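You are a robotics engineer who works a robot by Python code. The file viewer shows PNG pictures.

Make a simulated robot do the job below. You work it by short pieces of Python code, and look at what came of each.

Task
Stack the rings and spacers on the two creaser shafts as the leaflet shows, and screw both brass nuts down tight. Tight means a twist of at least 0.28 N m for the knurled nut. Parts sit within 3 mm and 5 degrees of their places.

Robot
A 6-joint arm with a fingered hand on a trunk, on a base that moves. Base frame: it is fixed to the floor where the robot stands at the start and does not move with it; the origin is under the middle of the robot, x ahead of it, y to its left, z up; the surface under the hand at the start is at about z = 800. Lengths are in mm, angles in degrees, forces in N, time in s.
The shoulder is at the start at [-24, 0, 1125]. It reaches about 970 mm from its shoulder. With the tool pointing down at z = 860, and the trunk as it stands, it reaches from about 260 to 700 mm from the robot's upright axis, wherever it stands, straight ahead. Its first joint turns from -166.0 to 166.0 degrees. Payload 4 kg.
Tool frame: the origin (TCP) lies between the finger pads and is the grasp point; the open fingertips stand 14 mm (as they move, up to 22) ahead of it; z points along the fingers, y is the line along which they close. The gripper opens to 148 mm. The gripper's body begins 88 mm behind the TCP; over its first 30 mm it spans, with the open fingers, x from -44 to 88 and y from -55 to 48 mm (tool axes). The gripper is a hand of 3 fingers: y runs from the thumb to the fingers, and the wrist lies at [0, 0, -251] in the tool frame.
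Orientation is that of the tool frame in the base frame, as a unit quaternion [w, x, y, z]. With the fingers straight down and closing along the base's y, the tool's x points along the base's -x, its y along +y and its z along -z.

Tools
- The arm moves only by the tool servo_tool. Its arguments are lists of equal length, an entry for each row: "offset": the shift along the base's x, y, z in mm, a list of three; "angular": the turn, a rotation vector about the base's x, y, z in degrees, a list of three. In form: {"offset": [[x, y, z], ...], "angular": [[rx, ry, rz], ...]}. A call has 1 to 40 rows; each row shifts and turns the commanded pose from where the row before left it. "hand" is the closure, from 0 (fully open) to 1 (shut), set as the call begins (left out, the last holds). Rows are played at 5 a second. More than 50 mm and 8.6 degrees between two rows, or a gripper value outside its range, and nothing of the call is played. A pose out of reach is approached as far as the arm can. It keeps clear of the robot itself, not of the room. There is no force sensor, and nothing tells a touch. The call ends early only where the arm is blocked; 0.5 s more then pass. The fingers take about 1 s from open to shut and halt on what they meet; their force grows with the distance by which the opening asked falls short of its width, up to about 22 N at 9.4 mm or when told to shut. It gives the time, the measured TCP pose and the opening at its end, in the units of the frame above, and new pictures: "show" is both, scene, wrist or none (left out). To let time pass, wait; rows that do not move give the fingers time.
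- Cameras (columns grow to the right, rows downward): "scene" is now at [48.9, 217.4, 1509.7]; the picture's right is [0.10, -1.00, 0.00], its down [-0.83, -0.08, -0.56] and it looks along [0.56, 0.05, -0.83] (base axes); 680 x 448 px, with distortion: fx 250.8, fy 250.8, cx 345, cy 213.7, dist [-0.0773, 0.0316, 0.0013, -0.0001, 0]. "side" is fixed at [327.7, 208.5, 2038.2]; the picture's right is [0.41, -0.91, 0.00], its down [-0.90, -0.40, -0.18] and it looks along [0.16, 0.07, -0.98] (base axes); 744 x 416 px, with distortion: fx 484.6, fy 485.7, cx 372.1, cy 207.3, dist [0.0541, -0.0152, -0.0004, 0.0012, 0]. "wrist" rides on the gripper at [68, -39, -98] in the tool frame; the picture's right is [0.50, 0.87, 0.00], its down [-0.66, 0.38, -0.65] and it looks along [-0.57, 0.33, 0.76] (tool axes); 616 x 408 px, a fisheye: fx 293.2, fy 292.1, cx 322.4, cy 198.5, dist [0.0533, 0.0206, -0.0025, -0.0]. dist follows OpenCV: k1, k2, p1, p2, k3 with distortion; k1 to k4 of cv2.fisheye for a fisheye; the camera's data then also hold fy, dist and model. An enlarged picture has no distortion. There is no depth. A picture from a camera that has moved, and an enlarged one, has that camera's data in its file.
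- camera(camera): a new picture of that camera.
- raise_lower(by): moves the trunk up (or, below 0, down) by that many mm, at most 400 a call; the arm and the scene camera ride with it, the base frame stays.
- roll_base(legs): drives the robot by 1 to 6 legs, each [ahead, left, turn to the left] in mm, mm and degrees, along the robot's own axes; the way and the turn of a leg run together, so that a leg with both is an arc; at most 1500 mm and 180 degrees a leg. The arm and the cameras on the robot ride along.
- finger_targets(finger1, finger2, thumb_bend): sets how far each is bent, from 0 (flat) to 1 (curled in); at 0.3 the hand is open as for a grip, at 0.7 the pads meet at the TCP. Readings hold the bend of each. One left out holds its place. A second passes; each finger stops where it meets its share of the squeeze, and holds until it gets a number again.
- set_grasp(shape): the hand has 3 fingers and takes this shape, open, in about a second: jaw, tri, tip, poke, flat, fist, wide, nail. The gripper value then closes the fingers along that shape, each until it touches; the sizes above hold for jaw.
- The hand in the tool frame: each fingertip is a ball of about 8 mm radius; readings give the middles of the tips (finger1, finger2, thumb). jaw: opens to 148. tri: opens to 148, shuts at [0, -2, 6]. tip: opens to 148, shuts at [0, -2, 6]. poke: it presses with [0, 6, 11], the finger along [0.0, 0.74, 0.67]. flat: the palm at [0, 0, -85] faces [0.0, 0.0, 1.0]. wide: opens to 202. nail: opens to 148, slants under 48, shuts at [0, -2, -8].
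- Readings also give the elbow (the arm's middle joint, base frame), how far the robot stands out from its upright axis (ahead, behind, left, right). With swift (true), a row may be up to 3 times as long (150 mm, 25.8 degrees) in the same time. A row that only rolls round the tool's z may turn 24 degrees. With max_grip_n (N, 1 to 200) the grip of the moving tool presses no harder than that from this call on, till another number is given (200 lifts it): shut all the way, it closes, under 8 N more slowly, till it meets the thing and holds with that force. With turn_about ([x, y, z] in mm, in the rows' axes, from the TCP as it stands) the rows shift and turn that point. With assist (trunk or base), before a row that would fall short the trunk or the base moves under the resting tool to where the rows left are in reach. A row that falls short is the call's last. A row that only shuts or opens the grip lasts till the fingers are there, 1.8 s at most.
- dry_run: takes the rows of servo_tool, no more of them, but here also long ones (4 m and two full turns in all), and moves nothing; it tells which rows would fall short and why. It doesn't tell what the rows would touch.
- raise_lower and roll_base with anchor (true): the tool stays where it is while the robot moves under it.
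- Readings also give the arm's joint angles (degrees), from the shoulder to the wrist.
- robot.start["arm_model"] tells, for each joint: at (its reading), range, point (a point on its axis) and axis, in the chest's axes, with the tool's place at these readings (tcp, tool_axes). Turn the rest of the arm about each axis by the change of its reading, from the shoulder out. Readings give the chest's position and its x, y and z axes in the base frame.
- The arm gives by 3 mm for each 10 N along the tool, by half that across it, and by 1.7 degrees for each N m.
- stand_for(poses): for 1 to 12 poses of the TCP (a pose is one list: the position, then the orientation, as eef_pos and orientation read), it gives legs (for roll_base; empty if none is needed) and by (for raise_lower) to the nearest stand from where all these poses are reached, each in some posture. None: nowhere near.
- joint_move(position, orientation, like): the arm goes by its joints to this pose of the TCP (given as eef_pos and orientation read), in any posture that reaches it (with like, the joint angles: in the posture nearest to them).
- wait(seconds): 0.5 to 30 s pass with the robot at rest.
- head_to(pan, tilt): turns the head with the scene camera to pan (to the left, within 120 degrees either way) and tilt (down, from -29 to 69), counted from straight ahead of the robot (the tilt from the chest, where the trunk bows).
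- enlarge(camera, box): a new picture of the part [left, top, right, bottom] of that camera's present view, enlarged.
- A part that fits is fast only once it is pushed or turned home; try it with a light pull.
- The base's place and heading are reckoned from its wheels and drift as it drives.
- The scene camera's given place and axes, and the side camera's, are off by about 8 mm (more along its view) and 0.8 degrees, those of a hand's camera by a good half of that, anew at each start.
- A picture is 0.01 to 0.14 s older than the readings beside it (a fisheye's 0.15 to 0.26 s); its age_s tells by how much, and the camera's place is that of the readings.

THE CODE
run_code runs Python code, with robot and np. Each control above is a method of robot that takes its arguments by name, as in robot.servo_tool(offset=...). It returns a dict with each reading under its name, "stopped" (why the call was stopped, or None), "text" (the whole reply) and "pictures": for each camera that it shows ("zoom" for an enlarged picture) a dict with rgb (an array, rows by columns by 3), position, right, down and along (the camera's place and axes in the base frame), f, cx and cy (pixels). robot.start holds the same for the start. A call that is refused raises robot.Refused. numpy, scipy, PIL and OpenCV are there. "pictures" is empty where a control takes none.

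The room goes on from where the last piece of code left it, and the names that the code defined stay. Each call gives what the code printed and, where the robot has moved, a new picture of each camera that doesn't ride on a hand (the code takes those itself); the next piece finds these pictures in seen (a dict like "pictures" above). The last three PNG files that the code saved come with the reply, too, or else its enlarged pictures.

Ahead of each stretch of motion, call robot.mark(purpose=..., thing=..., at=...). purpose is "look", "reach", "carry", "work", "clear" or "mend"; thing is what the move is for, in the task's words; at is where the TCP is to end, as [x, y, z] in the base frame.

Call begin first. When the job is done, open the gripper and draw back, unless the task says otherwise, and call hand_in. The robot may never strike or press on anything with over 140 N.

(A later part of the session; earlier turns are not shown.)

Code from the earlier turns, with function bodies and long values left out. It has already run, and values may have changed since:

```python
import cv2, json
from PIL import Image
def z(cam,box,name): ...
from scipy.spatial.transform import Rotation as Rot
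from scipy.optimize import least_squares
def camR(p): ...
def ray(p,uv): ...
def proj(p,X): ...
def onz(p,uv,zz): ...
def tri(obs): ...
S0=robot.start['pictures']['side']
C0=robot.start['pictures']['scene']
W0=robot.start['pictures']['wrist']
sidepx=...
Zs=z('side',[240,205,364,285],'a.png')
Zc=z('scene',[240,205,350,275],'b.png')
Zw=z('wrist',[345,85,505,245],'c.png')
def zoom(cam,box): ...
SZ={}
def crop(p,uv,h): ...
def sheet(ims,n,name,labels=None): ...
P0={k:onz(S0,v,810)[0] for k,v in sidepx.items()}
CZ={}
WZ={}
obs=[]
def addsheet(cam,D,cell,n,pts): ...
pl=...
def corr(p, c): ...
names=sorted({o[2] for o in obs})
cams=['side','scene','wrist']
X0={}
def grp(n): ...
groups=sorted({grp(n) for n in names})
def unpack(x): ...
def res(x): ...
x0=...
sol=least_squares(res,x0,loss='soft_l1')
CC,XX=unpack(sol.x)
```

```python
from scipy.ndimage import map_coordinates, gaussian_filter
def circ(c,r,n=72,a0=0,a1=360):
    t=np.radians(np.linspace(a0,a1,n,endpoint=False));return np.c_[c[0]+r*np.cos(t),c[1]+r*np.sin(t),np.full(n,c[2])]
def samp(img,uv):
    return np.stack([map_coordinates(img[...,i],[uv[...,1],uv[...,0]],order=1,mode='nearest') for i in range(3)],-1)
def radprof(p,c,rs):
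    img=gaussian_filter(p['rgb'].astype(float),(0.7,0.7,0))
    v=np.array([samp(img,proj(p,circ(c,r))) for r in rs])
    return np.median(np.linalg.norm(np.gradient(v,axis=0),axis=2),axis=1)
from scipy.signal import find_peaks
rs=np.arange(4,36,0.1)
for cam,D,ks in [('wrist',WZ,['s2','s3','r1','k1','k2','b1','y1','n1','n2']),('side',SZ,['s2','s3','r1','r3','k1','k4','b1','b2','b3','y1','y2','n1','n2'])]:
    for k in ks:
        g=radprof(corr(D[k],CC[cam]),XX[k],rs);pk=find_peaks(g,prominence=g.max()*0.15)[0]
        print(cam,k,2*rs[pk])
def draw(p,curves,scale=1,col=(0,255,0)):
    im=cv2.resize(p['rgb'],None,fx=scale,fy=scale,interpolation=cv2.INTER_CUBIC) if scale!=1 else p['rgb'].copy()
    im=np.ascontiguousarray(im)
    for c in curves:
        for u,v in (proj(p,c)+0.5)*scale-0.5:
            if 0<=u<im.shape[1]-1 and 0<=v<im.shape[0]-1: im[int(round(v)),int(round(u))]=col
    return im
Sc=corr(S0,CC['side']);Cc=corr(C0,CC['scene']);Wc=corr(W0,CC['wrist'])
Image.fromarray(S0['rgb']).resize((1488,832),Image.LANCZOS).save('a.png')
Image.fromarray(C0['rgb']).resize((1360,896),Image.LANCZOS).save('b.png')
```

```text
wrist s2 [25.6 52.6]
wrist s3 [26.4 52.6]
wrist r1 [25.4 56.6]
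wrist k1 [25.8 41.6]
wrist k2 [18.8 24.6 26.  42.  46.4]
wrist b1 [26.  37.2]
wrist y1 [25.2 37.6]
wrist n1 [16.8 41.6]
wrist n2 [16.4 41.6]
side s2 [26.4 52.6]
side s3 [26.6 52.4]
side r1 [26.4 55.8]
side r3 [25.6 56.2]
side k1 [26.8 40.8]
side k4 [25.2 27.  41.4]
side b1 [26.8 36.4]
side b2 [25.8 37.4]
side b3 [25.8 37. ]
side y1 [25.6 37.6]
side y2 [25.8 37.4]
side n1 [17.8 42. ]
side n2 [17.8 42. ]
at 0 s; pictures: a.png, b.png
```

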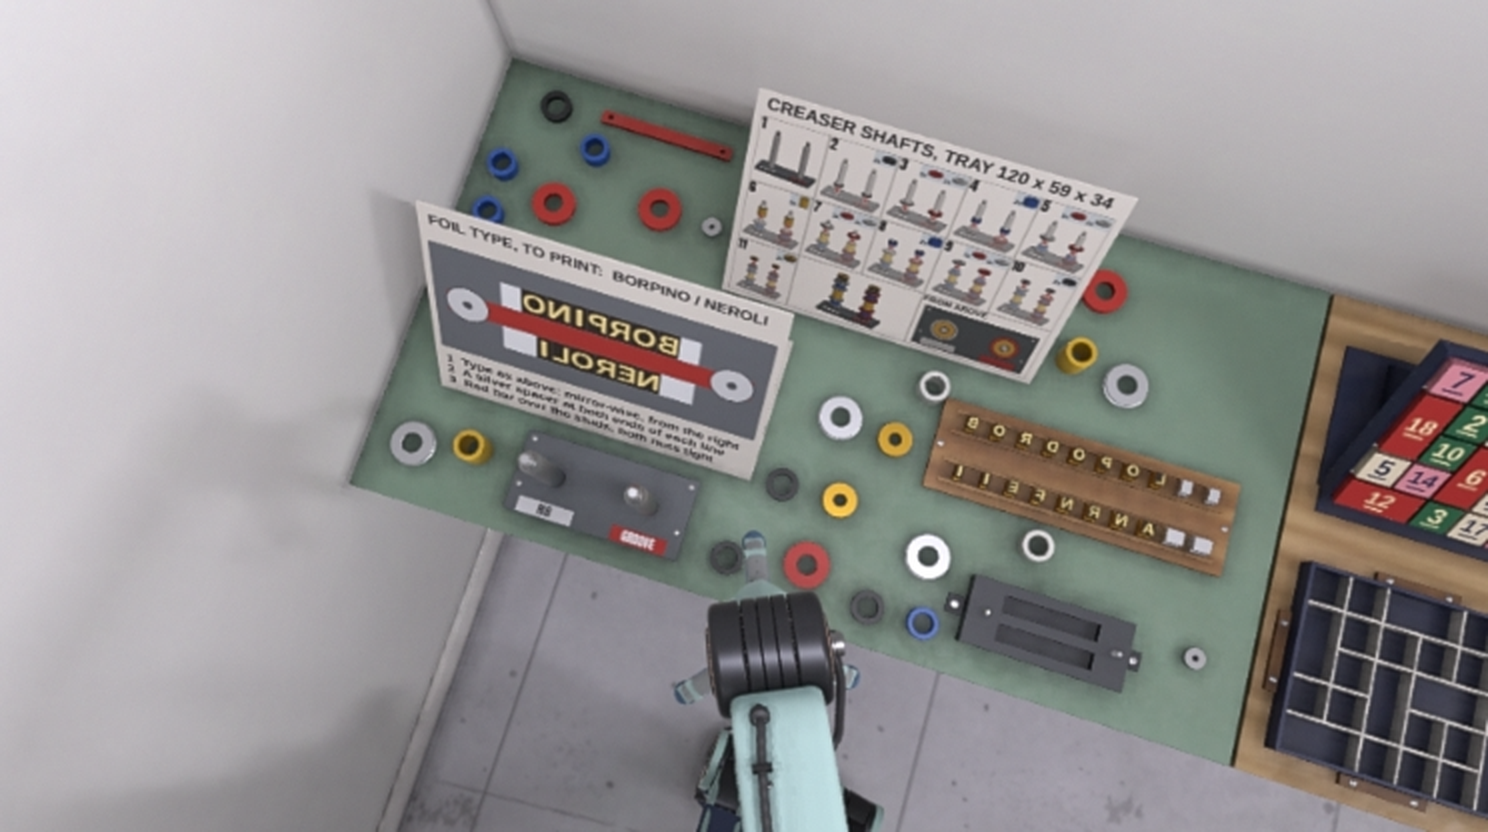

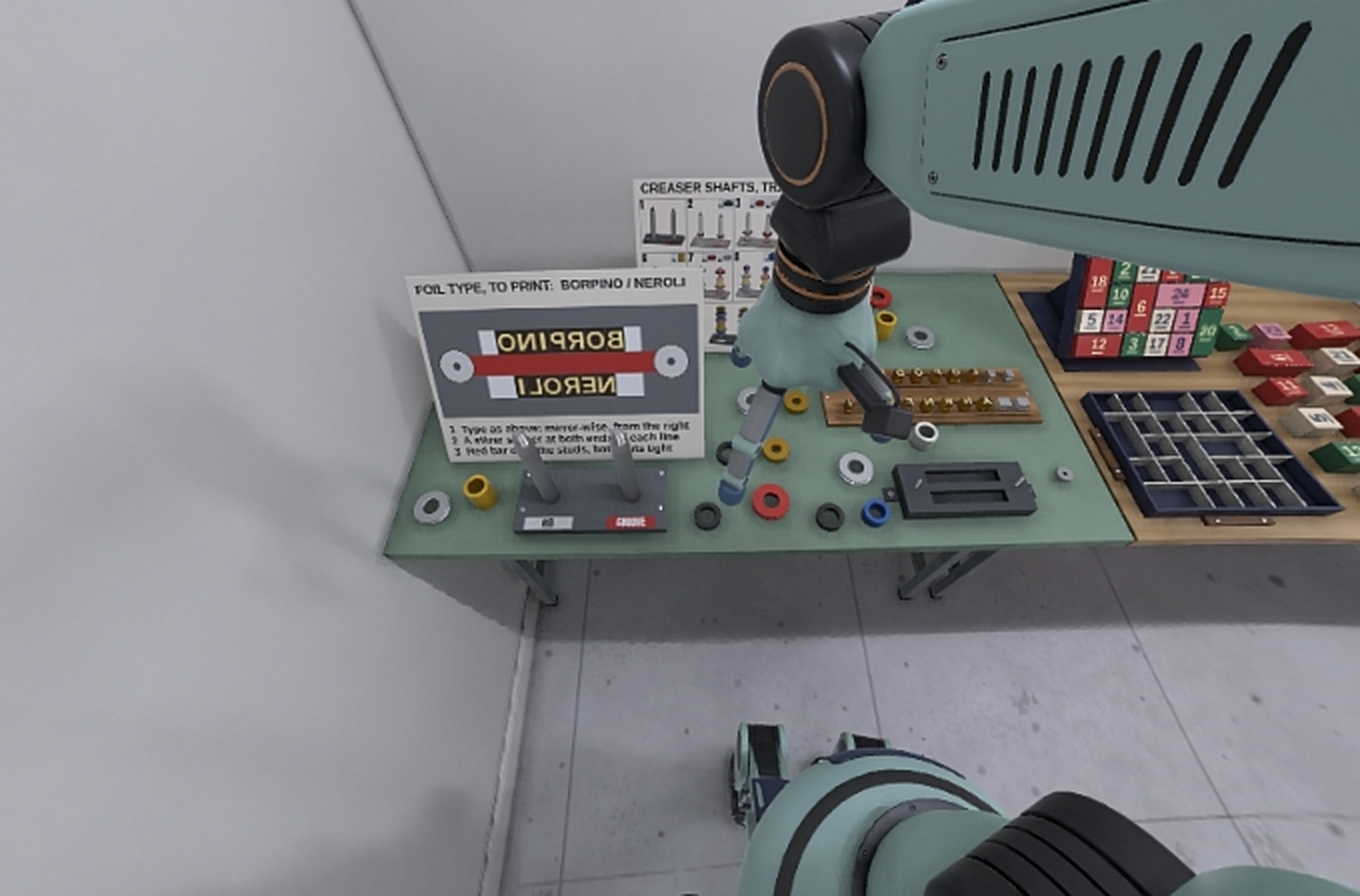

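```python
h=lambda u,v:((u+.5)/2-.5,(v+.5)/2-.5)
def T2(n,s,c): 
    X,e=tri([(Sc,h(*s)),(Cc,h(*c))]);print(n,X,np.round(e,1));return X
A1=T2('foil TL',(417,201),(406,277));A2=T2('foil TR',(793,314),(701,267));A3=T2('foil BL',(443,385),(450,462));A4=T2('foil BR',(751,480),(705,458))
B1=T2('leaf TL',(760,88),(633,179))
T2('table FL',(349,484),(384,555));T2('table FR',(1232,767),(1133,541));T2('table BR',(1332,295),(996,274))
for n,s in [('table BL',(513,58)),('leaf BL',(722,287)),('leaf BR',(1029,383)),('foil back R',(792,341)),('bar L',(603,115)),('bar R',(732,156)),('small nut',(711,227)),('wood',(948,400)),('wood',(923,485)),('wood',(1240,484)),('wood',(1221,575)),('chase',(975,575)),('chase',(957,640)),('chase ear',(946,602)),('plate',(531,431)),('plate',(701,483)),('plate',(679,559)),('plate',(504,508))]:
    print(n,onz(Sc,h(*s),812)[0])
print('leaf TR',onz(Sc,h(1138,198),B1[2])[0])
print('wrist foil', tri([(Sc,h(793,314)),(Wc,h(563,657))]))
Zt=zoom('wrist',[405,170,445,220]);Zt2=zoom('scene',[295,208,325,232])
def shaft_curves(c,prof): return [circ([c[0],c[1],zz],d/2,60) for zz,d in prof]
prof=[(999,11),(996,16),(980,16),(975,25),(826,25)]
sheet([draw(corr(Zt,CC['wrist']),shaft_curves(XX['GRV'],prof)),draw(corr(Zt2,CC['scene']),shaft_curves(XX['GRV'],prof))],2,'a.png')
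sheet([draw(corr(Zw,CC['wrist']),shaft_curves(XX['GRV'],prof)+shaft_curves(XX['RIB'],prof)),draw(corr(Zc,CC['scene']),shaft_curves(XX['GRV'],prof)+shaft_curves(XX['RIB'],prof))],2,'b.png')
```

```text
foil TL [ 554.95  677.81 1069.62] [0.4 0.4]
foil TR [ 605.28  269.27 1070.7 ] [0.5 0.5]
foil BL [406.26 659.38 816.56] [1. 1.]
foil BR [457.67 247.99 813.23] [0. 0.]
leaf TL [ 818.7   401.72 1072.45] [0.1 0.1]
table FL [245.67 710.59 804.93] [0.9 0.9]
table FR [ 383.27 -416.41  799.13] [1.7 1.7]
table BR [ 985.02 -339.62  810.9 ] [2.2 2.2]
table BL [851.11 780.58 812.  ]
leaf BL [674.42 387.05 812.  ]
leaf BR [719.24 -26.99 812.  ]
foil back R [645.42 273.58 812.  ]
bar L [827.51 633.68 812.  ]
bar R [846.13 450.37 812.  ]
small nut [743.67 434.63 812.  ]
wood [656.11  59.18 812.  ]
wood [541.61  46.75 812.  ]
wood [ 705.57 -312.25  812.  ]
wood [ 589.34 -327.82  812.  ]
chase [464.4  -54.32 812.  ]
chase [382.27 -63.12 812.  ]
chase ear [419.05 -33.9  812.  ]
plate [399.63 530.63 812.  ]
plate [428.24 304.37 812.  ]
plate [330.46 289.71 812.  ]
plate [297.85 517.69 812.  ]
leaf TR [ 865.73   -9.25 1072.45]
wrist foil (array([ 602.  ,  271.28, 1077.72]), [np.float64(3.3041577899269545), np.float64(3.3041577899268635)])
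at 0 s; pictures: a.png, b.png
```

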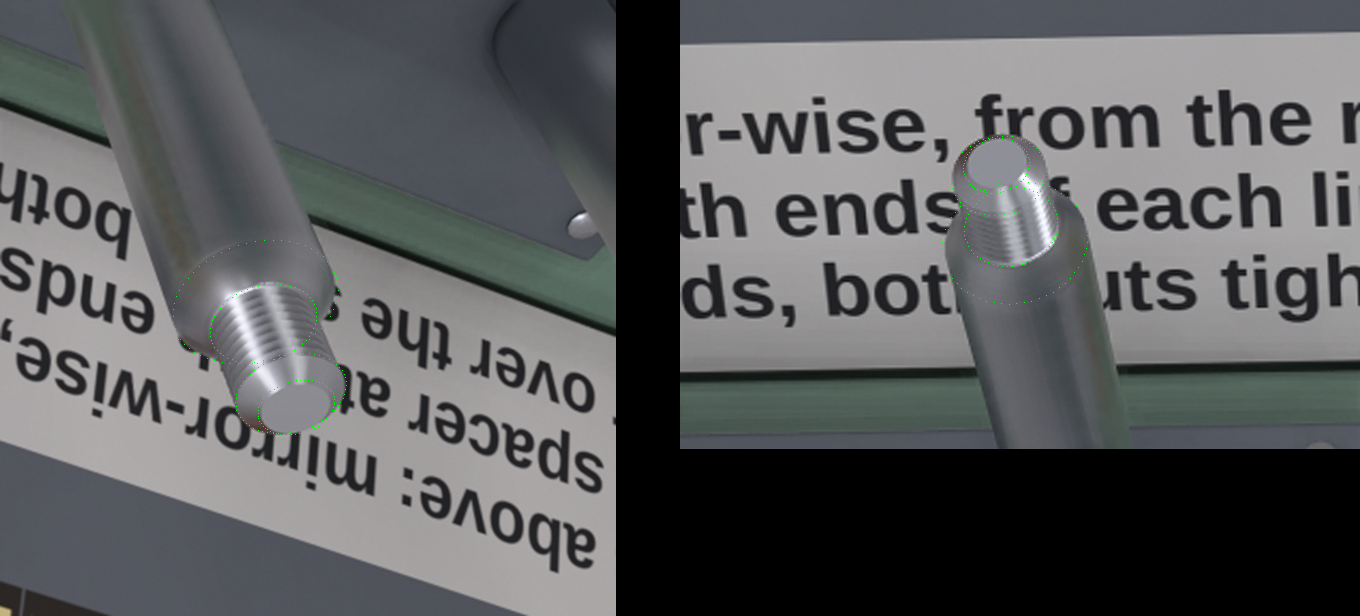

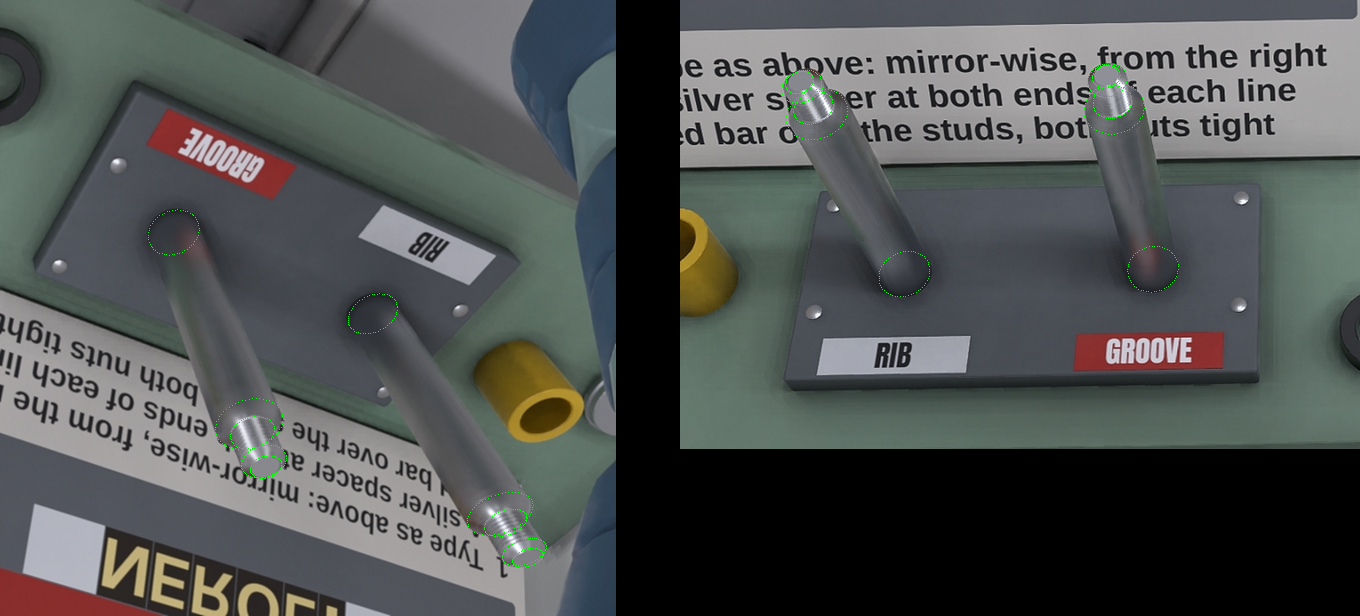

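```python
TH=np.radians(7.0);U=np.array([np.cos(TH),np.sin(TH),0]);V=np.array([-np.sin(TH),np.cos(TH),0]);EZ=np.array([0,0,1.])
TB=np.array([U,V,EZ])
uvz=lambda X:np.asarray(X)@TB.T
xyz=lambda X:np.asarray(X,float)@TB
for k in list(sidepx)+['RIB','GRV']: print(k,uvz(XX[k]).round(0),end='; ')
print()
# wall corner: vertical line
def vline(os):
    A=[];b=[]
    for p,uv in os:
        d=ray(p,uv)[0];n=np.array([-d[1],d[0]]);n/=np.linalg.norm(n);A.append(n);b.append(n@p['position'][:2])
    return np.r_[np.linalg.lstsq(np.array(A),np.array(b),rcond=None)[0],0]
print('corner',uvz(vline([(Sc,h(487,0)),(Sc,h(512,50)),(Cc,h(349,0)),(Cc,h(468,265))])))
for s in [(490,532),(378,830)]: print('skirt top',uvz(onz(Sc,h(*s),80)[0]),uvz(onz(Sc,h(*s),0)[0]))
for s in [(525,610),(485,870)]: print('skirt top c',uvz(onz(Cc,h(*s),80)[0]),uvz(onz(Cc,h(*s),0)[0]))
for s in [(545,603),(905,597),(936,595)]: print('leg',uvz(onz(Cc,h(*s),0)[0]))
z('side',[215,10,335,110],'a.png');z('scene',[240,260,520,448],'b.png');z('side',[320,255,470,416],'c.png')
def quat(R): q=Rot.from_matrix(R).as_quat();return [q[3],q[0],q[1],q[2]]
def Rq(q): return Rot.from_quat([q[1],q[2],q[3],q[0]]).as_matrix()
RD=np.diag([-1.,1,-1])
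def Rdown(yaw): return Rot.from_euler('z',yaw,degrees=True).as_matrix()@RD
def pose(X,R): return [float(v) for v in list(X)+quat(R)]
for ks in [['k4'],['k4','b4','b2','r3'],['r4'],['r4','k4']]:
    r=robot.stand_for(poses=[pose([XX[k][0],XX[k][1],832],RD) for k in ks]+[pose([XX[k][0],XX[k][1],zz],RD) for k in ('RIB','GRV') for zz in (920,1040)])
    print(ks,r['text'])
```

```text
s1 [402. 613. 820.]; s2 [594. 104. 820.]; s3 [458. -48. 820.]; s4 [ 742. -232.  820.]; r1 [403.  92. 820.]; r2 [758. 548. 820.]; r3 [792. 411. 820.]; r4 [ 855. -176.  820.]; k1 [490. 150. 820.]; k2 [382. 189. 820.]; k3 [376.   6. 820.]; k4 [889. 590. 820.]; b1 [378. -62. 828.]; b2 [788. 630. 828.]; b3 [844. 519. 828.]; b4 [720. 626. 828.]; y1 [418. 533. 855.]; y2 [ 755. -158.  855.]; n1 [586.  31. 825.]; n2 [492.  76. 825.]; w1 [664.   3. 841.]; w2 [ 509. -169.  841.]; RIB [413. 426. 999.]; GRV [413. 302. 999.]; 
corner [950.86 679.14   0.  ]
skirt top [310.35 678.08  80.  ] [308.71 699.29   0.  ]
skirt top [-272.41  686.19   80.  ] [-297.85  707.73    0.  ]
skirt top c [432.34 688.82  80.  ] [452.42 715.57   0.  ]
skirt top c [-136.82  689.43   80.  ] [-148.59  716.22    0.  ]
leg [472.74 658.24   0.  ]
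leg [ 468.3  -417.62    0.  ]
leg [ 470.92 -513.52    0.  ]
(417, 744, 3) {'position': array([ 327.7,  208.5, 2038.2]), 'right': array([ 0.41, -0.91,  0.  ]), 'down': array([-0.9 , -0.4 , -0.18]), 'along': array([ 0.16,  0.07, -0.98]), 'f': 2045.5, 'cx': 779.2, 'cy': 823.5, 'age_s': 0.077}
(449, 680, 3) {'position': array([  48.9,  217.4, 1509.7]), 'right': array([ 0.1, -1. ,  0. ]), 'down': array([-0.83, -0.08, -0.56]), 'along': array([ 0.56,  0.05, -0.83]), 'f': 567.8, 'cx': 257.3, 'cy': -105.3, 'age_s': 0.041}
(417, 744, 3) {'position': array([ 327.7,  208.5, 2038.2]), 'right': array([ 0.41, -0.91,  0.  ]), 'down': array([-0.9 , -0.4 , -0.18]), 'along': array([ 0.16,  0.07, -0.98]), 'f': 1271.4, 'cx': 312.2, 'cy': -124.6, 'age_s': 0.077}
['k4'] legs: None
by: None
['k4', 'b4', 'b2', 'r3'] legs: None
by: None
['r4'] legs: [[225.0, 0.0, 0.0], [0.0, 0.0, 15.0]]
by: 0.0
['r4', 'k4'] legs: None
by: None
at 0 s; pictures: scene, side, a.png, b.png, c.png
```

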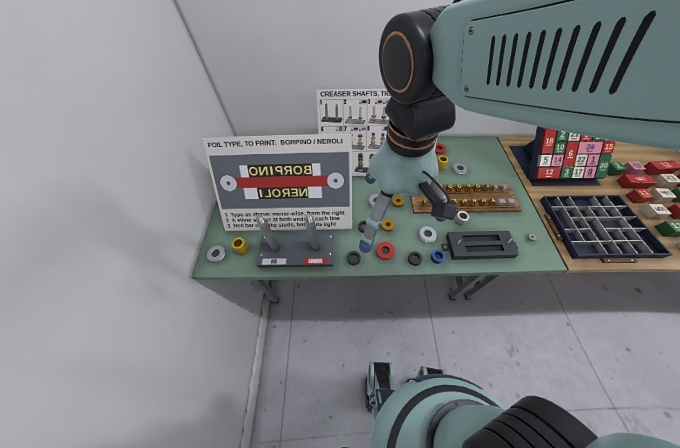

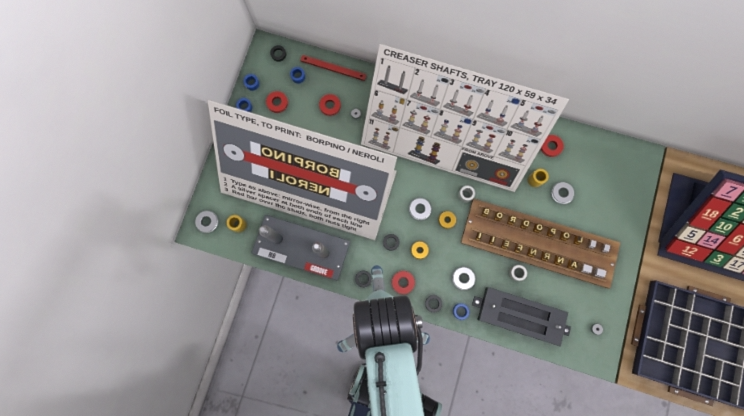

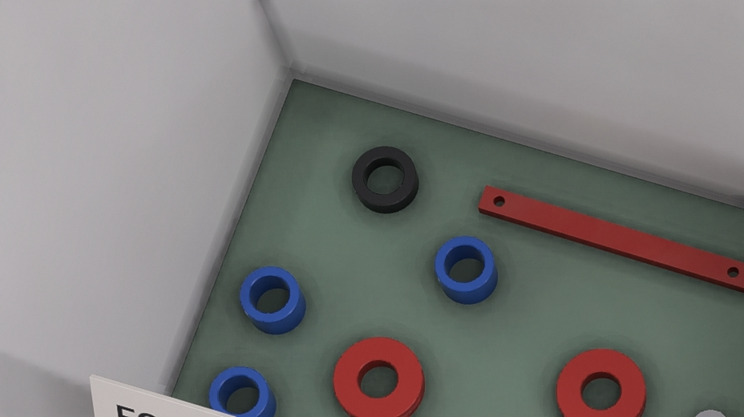

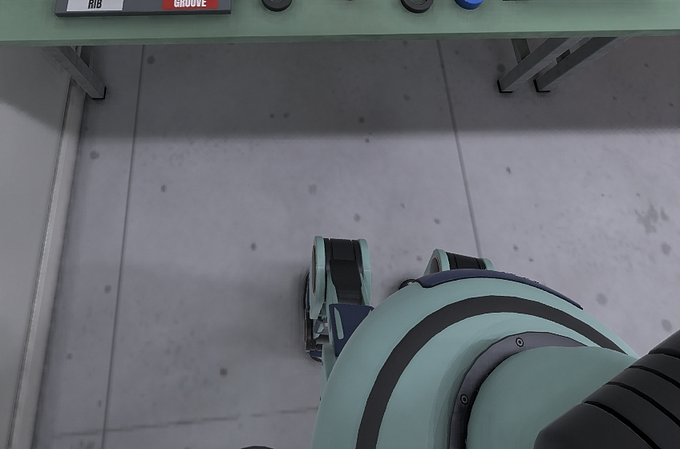

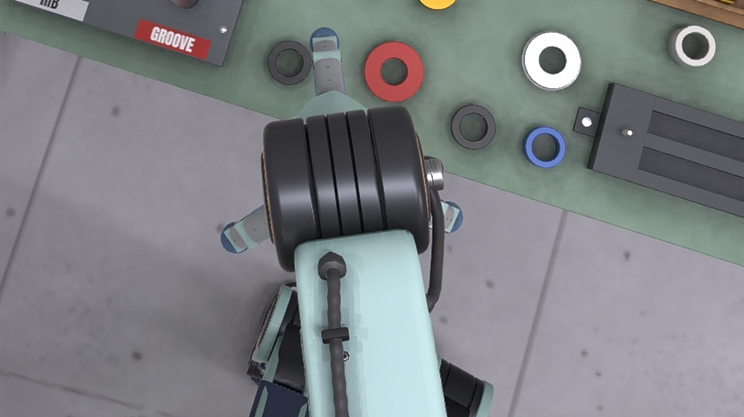

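```python
for k in ['k4','b4','b2','b3','r2','r3','s1','y1','r4','y2','s4','RIB']:
    r=robot.stand_for(poses=[pose([XX[k][0],XX[k][1],832 if k!='RIB' else 1040],RD)])
    print(k,r['text'].replace('\n',' '))
st=robot.start
def dry(X,R=RD,frm=None):
    d=np.array(X)-np.array(st['eef_pos']);rv=np.degrees(Rot.from_matrix(R@Rq(st['orientation']).T).as_rotvec())
    return robot.dry_run(offset=[list(map(float,d))],angular=[list(map(float,rv))])
for X in [(700,0,832),(740,0,832),(780,0,832),(700,0,1100),(650,0,1120),(600,0,1150),(324,657,832)]:
    print(X,dry(X)['text'].replace('\n',' | '))
```

```text
k4 legs: [[300.0, 375.0, 0.0]] by: -200.0
b4 legs: [[225.0, 375.0, 0.0]] by: -100.0
b2 legs: [[300.0, 375.0, 0.0]] by: -200.0
b3 legs: [[300.0, 375.0, 0.0]] by: -200.0
r2 legs: [[225.0, 375.0, 0.0]] by: -100.0
r3 legs: [[300.0, 225.0, 0.0]] by: -200.0
s1 legs: [[75.0, 150.0, 0.0]] by: 0.0
y1 legs: [[0.0, 150.0, 0.0]] by: 0.0
r4 legs: [[375.0, -75.0, 0.0]] by: -200.0
y2 legs: [[225.0, 0.0, 0.0]] by: 0.0
s4 legs: [[225.0, -75.0, 0.0]] by: 0.0
RIB legs: [[0.0, 75.0, 0.0]] by: 0.0
(700, 0, 832) every row is in reach | fingertips at the last pose, as now bent (base frame): [[628.0, 41.0, 825.0], [770.0, 41.0, 825.0], [698.0, -82.0, 825.0]]
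(740, 0, 832) would fall short: row 1 (row 1: the arm is stretched; short by 52.0 mm and 0.0 degrees; no clear posture reaches the last pose from here; it does with the base 100.0 mm ahead and 0.0 to the left; it does with the tool turned by [0.0, -30.0, 0.0] degrees about the base axes; with assist the robot looks for a place from which the rows are in reach) | fingertips at the last pose, as now bent (base frame): [[668.0, 41.0, 825.0], [810.0, 41.0, 825.0], [738.0, -82.0, 825.0]]
(780, 0, 832) would fall short: row 1 (row 1: the arm is stretched; short by 101.0 mm and 0.0 degrees; no clear posture reaches the last pose from here; it does with the base 200.0 mm ahead and 0.0 to the left; with assist the robot looks for a place from which the rows are in reach) | fingertips at the last pose, as now bent (base frame): [[708.0, 41.0, 825.0], [850.0, 41.0, 825.0], [778.0, -82.0, 825.0]]
(700, 0, 1100) would fall short: row 1 (row 1: the arm is stretched; short by 39.0 mm and 0.0 degrees; no clear posture reaches the last pose from here; it does with the base 100.0 mm ahead and 0.0 to the left; it does with the tool turned by [21.0, -21.0, 0.0] degrees about the base axes; with assist the robot looks for a place from which the rows are in reach) | fingertips at the last pose, as now bent (base frame): [[628.0, 41.0, 1093.0], [770.0, 41.0, 1093.0], [698.0, -82.0, 1093.0]]
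(650, 0, 1120) every row is in reach | fingertips at the last pose, as now bent (base frame): [[578.0, 41.0, 1113.0], [720.0, 41.0, 1113.0], [648.0, -82.0, 1113.0]]
(600, 0, 1150) every row is in reach | fingertips at the last pose, as now bent (base frame): [[528.0, 41.0, 1143.0], [670.0, 41.0, 1143.0], [598.0, -82.0, 1143.0]]
(324, 657, 832) would fall short: row 1 (row 1: the arm is stretched; short by 25.0 mm and 0.0 degrees; no clear posture reaches the last pose from here; it does with the base 71.0 mm ahead and 71.0 to the left; it does with the tool turned by [30.0, 0.0, 0.0] degrees about the base axes; with assist the robot looks for a place from which the rows are in reach) | fingertips at the last pose, as now bent (base frame): [[252.0, 698.0, 825.0], [394.0, 698.0, 825.0], [322.0, 575.0, 825.0]]
at 0 s; pictures: scene, side
```

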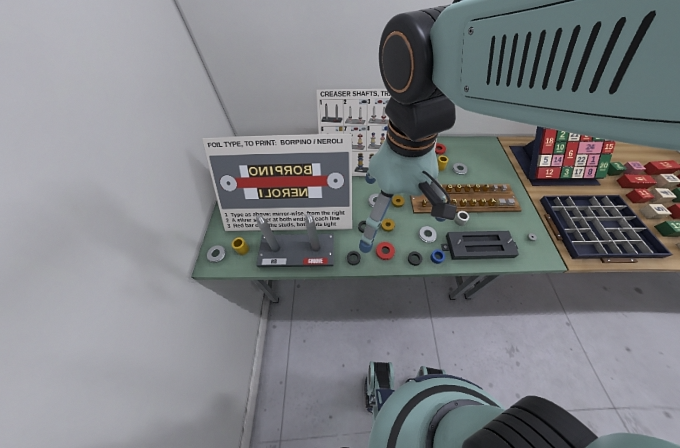

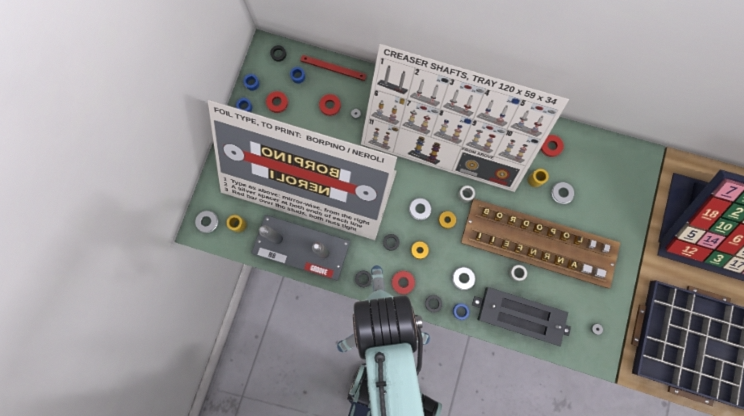

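```python
AM=robot.start['arm_model']
def chest(r): return np.array(r['chest position']),np.array(r['chest axes']).T
def fk(q,ch):
    # returns joint points, axes, tcp, R in base frame
    P=[np.array(p,float) for p in AM['point']];A=[np.array(a,float) for a in AM['axis']]
    T=np.eye(4);pts=[];axs=[]
    for i in range(7):
        pts.append(T[:3,:3]@P[i]+T[:3,3]);axs.append(T[:3,:3]@A[i])
        if i==2: continue
        R=Rot.from_rotvec(A[i]/np.linalg.norm(A[i])*np.radians(q[i]-AM['at'][i])).as_matrix()
        M=np.eye(4);M[:3,:3]=R;M[:3,3]=P[i]-R@P[i];T=T@M
    tcp=T[:3,:3]@np.array(AM['tcp'])+T[:3,3];Rt=T[:3,:3]@np.array(AM['tool_axes']).T
    c,Rc=ch
    return np.array(pts)@Rc.T+c,np.array(axs)@Rc.T,Rc@tcp+c,Rc@Rt
pts,axs,tcp,Rt=fk(st['joint angles'],chest(st));print(pts,tcp,Rt)
print(fk([0,0,0,0,0,0,0],(np.zeros(3),np.eye(3))))
for zz in (300,400,500,700,800,900,960):
    print(zz,'trunk',onz(Cc,h(880,748),zz)[0],onz(Cc,h(790,785),zz)[0],onz(Cc,h(740,890),zz)[0],'knee',onz(Cc,h(762,724),zz)[0])
Zb=zoom('side',[320,255,470,416]);Zb2=zoom('scene',[240,260,520,448])
print('knee', tri([(corr(Zb,CC['side']),(283,283)),(corr(Zb2,CC['scene']),(317,237))]))
print('knee R', tri([(corr(Zb,CC['side']),(492,384)),(corr(Zb2,CC['scene']),(492,260))]))
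def disc(c,a,r,n=60):
    a=a/np.linalg.norm(a);e=np.cross(a,[0.3,0.2,1]);e/=np.linalg.norm(e);f=np.cross(a,e);t=np.linspace(0,2*np.pi,n)
    return c+r*(np.outer(np.cos(t),e)+np.outer(np.sin(t),f))
def seg(a,b,n=60): return a+np.outer(np.linspace(0,1,n),b-a)
cur=[disc(pts[5]+s*axs[5]*40,axs[5],45,150) for s in(-1,1)]+[seg(pts[4],pts[5],200),seg(pts[5],tcp,200),disc(pts[6],axs[6],45,100),disc(pts[0],axs[0],100,200),disc(pts[0],axs[0],150,200)]
Image.fromarray(draw(Cc,cur,2)).save('a.png');Image.fromarray(draw(corr(Zb,CC['side']),cur,1.5)).save('b.png')
```

```text
[[ -46.51    0.4   959.61]
 [ -24.36    0.4  1125.63]
 [ -22.     -7.03 1237.69]
 [  16.42   -5.03 1499.71]
 [ 116.69   54.82 1492.65]
 [ 300.56  170.53 1403.18]
 [ 300.62  170.55 1333.16]] [ 300.67  170.59 1152.48] [[-1.  0.  0.]
 [ 0.  1.  0.]
 [-0.  0. -1.]]
(array([[  30.  ,    0.  , -167.5 ],
       [  30.  ,    0.  ,   -0.  ],
       [  29.95,    0.  ,  112.33],
       [  68.  ,   -0.04,  374.42],
       [  29.98,   -0.01,  485.05],
       [  29.99,    0.01,  720.01],
       [  29.96,   -0.  ,  790.03]]), array([[ 0.,  0., -1.],
       [-0.,  1.,  0.],
       [ 0.,  0.,  0.],
       [-0.,  1.,  0.],
       [-0.,  0.,  1.],
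       [ 0.,  1., -0.],
       [-0.,  0.,  1.]]), array([ 29.95,   0.03, 970.72]), array([[-0., -1., -0.],
       [ 1., -0.,  0.],
       [-0., -0.,  1.]]))
300 trunk [ 101.03 -155.9   300.  ] [ 18.88  29.71 300.  ] [-152.75  120.17  300.  ] knee [122.28  89.66 300.  ]
400 trunk [  96.58 -124.97  400.  ] [ 21.22  45.3  400.  ] [-136.22  128.28  400.  ] knee [116.07 100.29 400.  ]
500 trunk [ 92.13 -94.03 500.  ] [ 23.56  60.89 500.  ] [-119.69  136.39  500.  ] knee [109.86 110.92 500.  ]
700 trunk [ 83.22 -32.16 700.  ] [ 28.24  92.07 700.  ] [-86.62 152.61 700.  ] knee [ 97.44 132.19 700.  ]
800 trunk [ 78.77  -1.22 800.  ] [ 30.58 107.65 800.  ] [-70.09 160.72 800.  ] knee [ 91.23 142.82 800.  ]
900 trunk [ 74.32  29.72 900.  ] [ 32.92 123.24 900.  ] [-53.56 168.83 900.  ] knee [ 85.03 153.45 900.  ]
960 trunk [ 71.65  48.28 960.  ] [ 34.33 132.6  960.  ] [-43.64 173.69 960.  ] knee [ 81.3  159.83 960.  ]
knee (array([114.01, 139.84, 387.28]), [np.float64(1.883500201094239), np.float64(1.8835002010942825)])
knee R (array([ 112.35, -140.7 ,  410.4 ]), [np.float64(3.3788054498956197), np.float64(3.378805449895791)])
at 0 s; pictures: a.png, b.png
```

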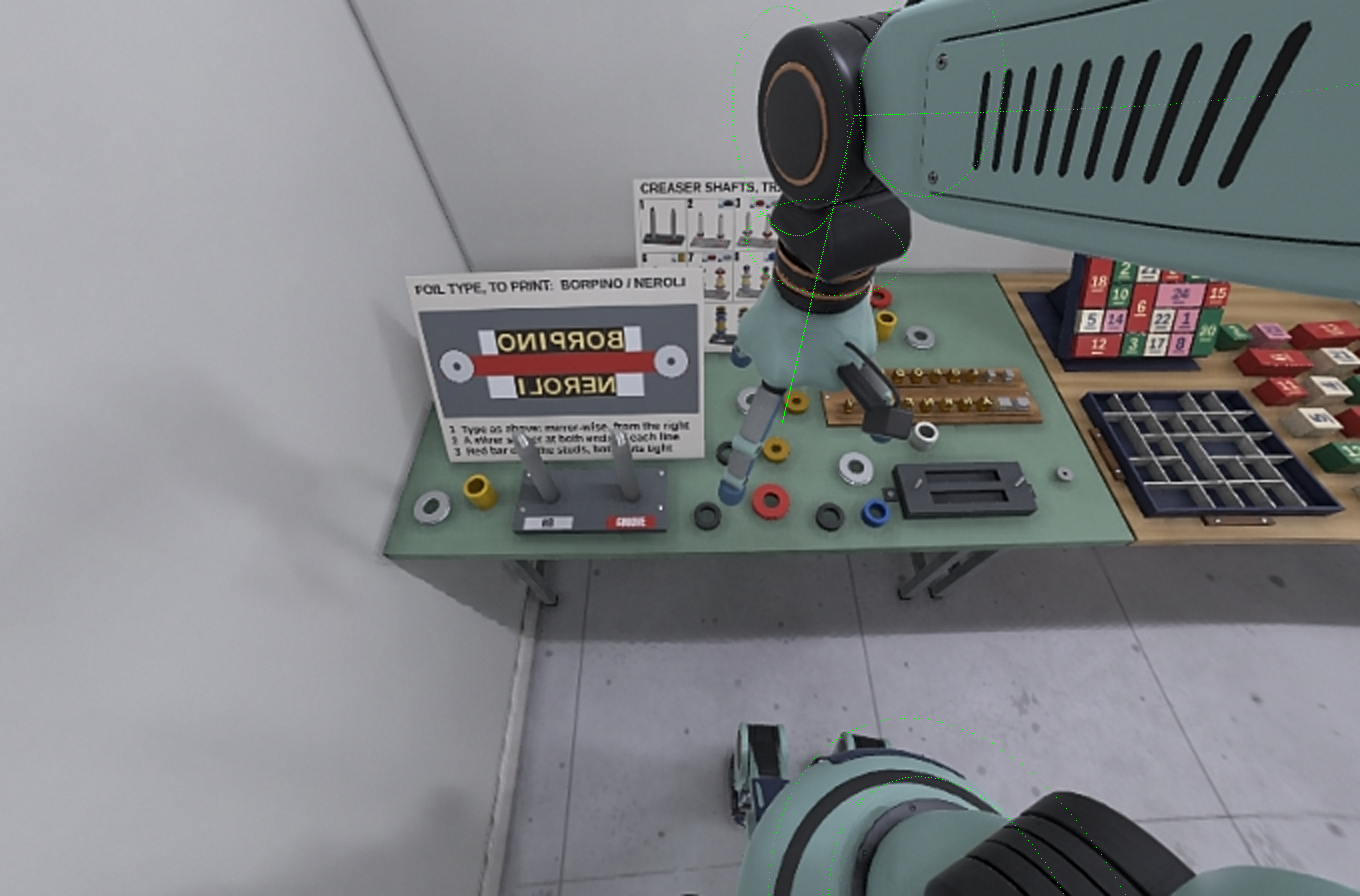

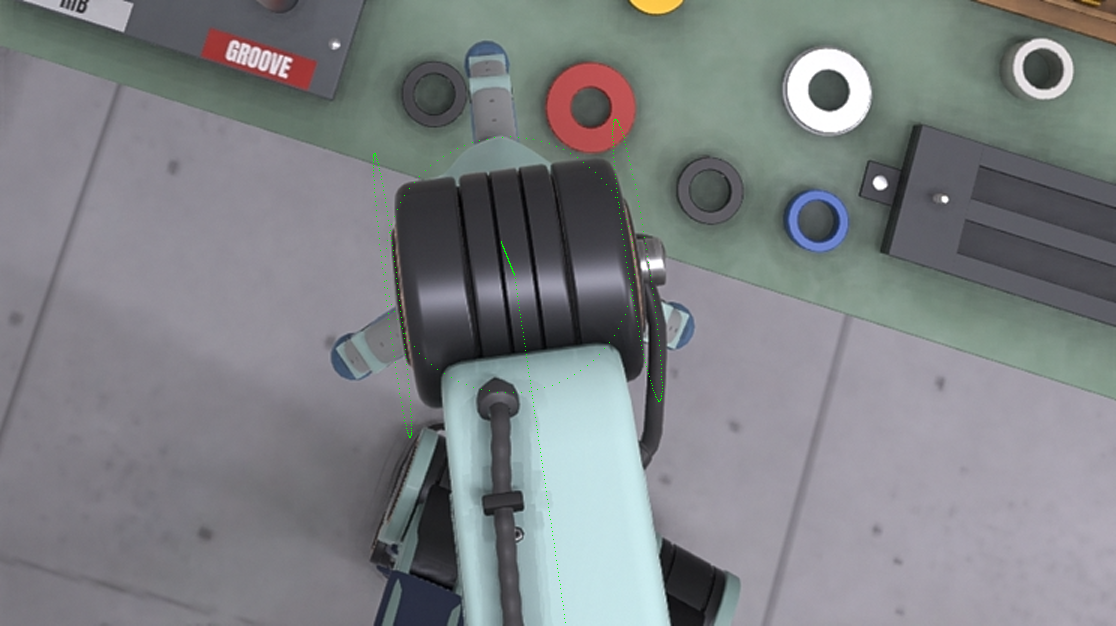

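```python
for y in (-18,106):
  for x in (170,190,210,230,250):
    out=[]
    for zz in (915,960,1030,1100,1150):
        t=dry((x,y,zz),Rdown(90))['text']
        out.append('ok' if t.startswith('every') else t[24:110])
    print(x,y,out)
```

```text
170 -18 ['(row 1: joint 3 at its end (1 is at the shoulder); short by 125.0 mm and 34.0 degrees;', '(row 1: joint 3 at its end (1 is at the shoulder); short by 95.0 mm and 29.0 degrees; ', '(row 1: joint 3 at its end (1 is at the shoulder); short by 47.0 mm and 15.0 degrees; ', '(row 1: joint 6 at its end (1 is at the shoulder); short by 21.0 mm and 8.0 degrees; a', '(row 1: joint 6 at its end (1 is at the shoulder); short by 21.0 mm and 8.0 degrees; a']
190 -18 ['(row 1: joint 3 at its end (1 is at the shoulder); short by 105.0 mm and 30.0 degrees;', '(row 1: joint 3 at its end (1 is at the shoulder); short by 77.0 mm and 23.0 degrees; ', '(row 1: joint 3, 6 at its end (1 is at the shoulder); short by 24.0 mm and 8.0 degrees', '(row 1: joint 6 at its end (1 is at the shoulder); short by 20.0 mm and 8.0 degrees; t', '(row 1: joint 6 at its end (1 is at the shoulder); short by 20.0 mm and 8.0 degrees; t']
210 -18 ['(row 1: joint 3 at its end (1 is at the shoulder); short by 84.0 mm and 23.0 degrees; ', '(row 1: joint 3 at its end (1 is at the shoulder); short by 53.0 mm and 16.0 degrees; ', '(row 1: joint 3, 6 at its end (1 is at the shoulder); short by 21.0 mm and 7.0 degrees', '(row 1: joint 6 at its end (1 is at the shoulder); short by 19.0 mm and 8.0 degrees; t', '(row 1: joint 6 at its end (1 is at the shoulder); short by 19.0 mm and 8.0 degrees; t']
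230 -18 ['(row 1: joint 3 at its end (1 is at the shoulder); short by 56.0 mm and 16.0 degrees; ', '(row 1: joint 3, 6 at its end (1 is at the shoulder); short by 25.0 mm and 8.0 degrees', '(row 1: joint 6 at its end (1 is at the shoulder); short by 20.0 mm and 7.0 degrees; t', '(row 1: joint 6 at its end (1 is at the shoulder); short by 18.0 mm and 7.0 degrees; t', '(row 1: joint 6 at its end (1 is at the shoulder); short by 18.0 mm and 8.0 degrees; t']
250 -18 ['(row 1: joint 3, 6 at its end (1 is at the shoulder); short by 20.0 mm and 6.0 degrees', '(row 1: joint 3, 6 at its end (1 is at the shoulder); short by 19.0 mm and 6.0 degrees', '(row 1: joint 6 at its end (1 is at the shoulder); short by 20.0 mm and 7.0 degrees; n', '(row 1: joint 6 at its end (1 is at the shoulder); short by 18.0 mm and 7.0 degrees; t', '(row 1: joint 6 at its end (1 is at the shoulder); short by 18.0 mm and 8.0 degrees; t']
170 106 ['(row 1: joint 3 at its end (1 is at the shoulder); short by 75.0 mm and 23.0 degrees; ', '(row 1: joint 3 at its end (1 is at the shoulder); short by 50.0 mm and 18.0 degrees; ', '(row 1: joint 3 at its end (1 is at the shoulder); short by 11.0 mm and 5.0 degrees; t', 'ok', 'ok']
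190 106 ['(row 1: joint 3 at its end (1 is at the shoulder); short by 56.0 mm and 18.0 degrees; ', '(row 1: joint 3 at its end (1 is at the shoulder); short by 33.0 mm and 12.0 degrees; ', 'ok', 'ok', 'ok']
210 106 ['(row 1: joint 3 at its end (1 is at the shoulder); short by 33.0 mm and 11.0 degrees; ', '(row 1: joint 3 at its end (1 is at the shoulder); short by 13.0 mm and 5.0 degrees; t', 'ok', 'ok', 'ok']
230 106 ['ok', 'ok', 'ok', 'ok', 'ok']
250 106 ['ok', 'ok', 'ok', 'ok', 'ok']
at 0 s; pictures: scene, side
```

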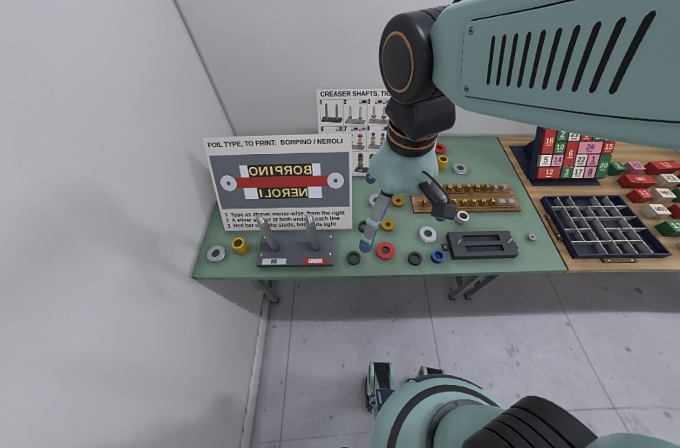

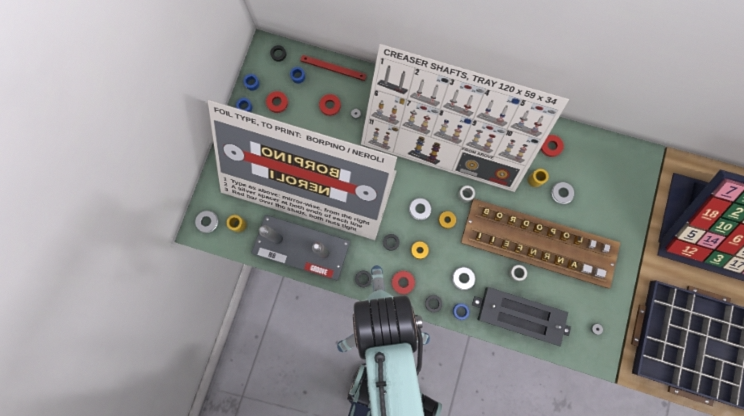

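```python
OD=dict(s=52.6,r=56.2,k=41.6,b=37.4,y=37.4,n=41.8,w=37.4)
def zprof(p,c,r,zs,half=50):
    img=gaussian_filter(p['rgb'].astype(float),(0.7,0.7,0));d=p['position']-c;a=np.degrees(np.arctan2(d[1],d[0]))
    v=np.array([samp(img,proj(p,circ([c[0],c[1],zz],r,30,a-half,a+half))) for zz in zs])
    return np.median(np.linalg.norm(np.gradient(v,axis=0),axis=2),axis=1)
zs=np.arange(795,860,0.2)
for cam,D,ks in [('wrist',WZ,['s2','s3','r1','k1','k2','k3','b1','y1','n1','n2']),('scene',CZ,['k2','k3','r1','b1','y1','y2','n1','n2'])]:
    for k in ks:
        g=zprof(corr(D[k],CC[cam]),XX[k],OD[k[0]]/2,zs);pk=find_peaks(g,prominence=g.max()*0.12)[0]
        print(cam,k,zs[pk])
# can roll rows carry a shift too?
try: print(robot.dry_run(offset=[[10,0,0]],angular=[[0,0,20]])['text'])
except Exception as e: print(e)
z('wrist',[470,50,616,250],'a.png');z('wrist',[270,250,370,408],'b.png');z('scene',[340,160,470,260],'c.png')
```

```text
wrist s2 [812.8 816.  820.2]
wrist s3 [806.  811.  815.4 820.8]
wrist r1 [810.6 817.6 821.2 824. ]
wrist k1 [810.2 820.8]
wrist k2 [811.2 824.2]
wrist k3 [809.8 823. ]
wrist b1 [808.4 827.8 829.4 841.4]
wrist y1 [810.4 854.8]
wrist n1 [809.4 813.6 825.6]
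wrist n2 [809.6 813.8 825.8]
scene k2 [809.8 822.4]
scene k3 [809.6 822.2]
scene r1 [810.  820.6]
scene b1 [808.8 828.  839. ]
scene y1 [810.6 855. ]
scene y2 [810.2 854.4]
scene n1 [809.2 813.6 825.6]
scene n2 [809.  813.8 825.8]
every row is in reach
fingertips at the last pose, as now bent (base frame): [[230.0, 185.0, 1146.0], [363.0, 233.0, 1146.0], [339.0, 93.0, 1146.0]]
(616, 616, 3) {'position': array([ 232.9,  130.5, 1250.4]), 'right': array([-0.5 ,  0.87,  0.  ]), 'down': array([0.66, 0.38, 0.65]), 'along': array([ 0.57,  0.33, -0.76]), 'f': 605.0, 'cx': -317.9, 'cy': 467.4, 'age_s': 0.236}
(616, 616, 3) {'position': array([ 232.9,  130.5, 1250.4]), 'right': array([-0.5 ,  0.87,  0.  ]), 'down': array([0.66, 0.38, 0.65]), 'along': array([ 0.57,  0.33, -0.76]), 'f': 924.7, 'cx': 316.9, 'cy': -164.6, 'age_s': 0.236}
(449, 680, 3) {'position': array([  48.9,  217.4, 1509.7]), 'right': array([ 0.1, -1. ,  0. ]), 'down': array([-0.83, -0.08, -0.56]), 'along': array([ 0.56,  0.05, -0.83]), 'f': 1103.5, 'cx': 70.0, 'cy': 241.8, 'age_s': 0.041}
at 0 s; pictures: scene, side, a.png, b.png, c.png
```

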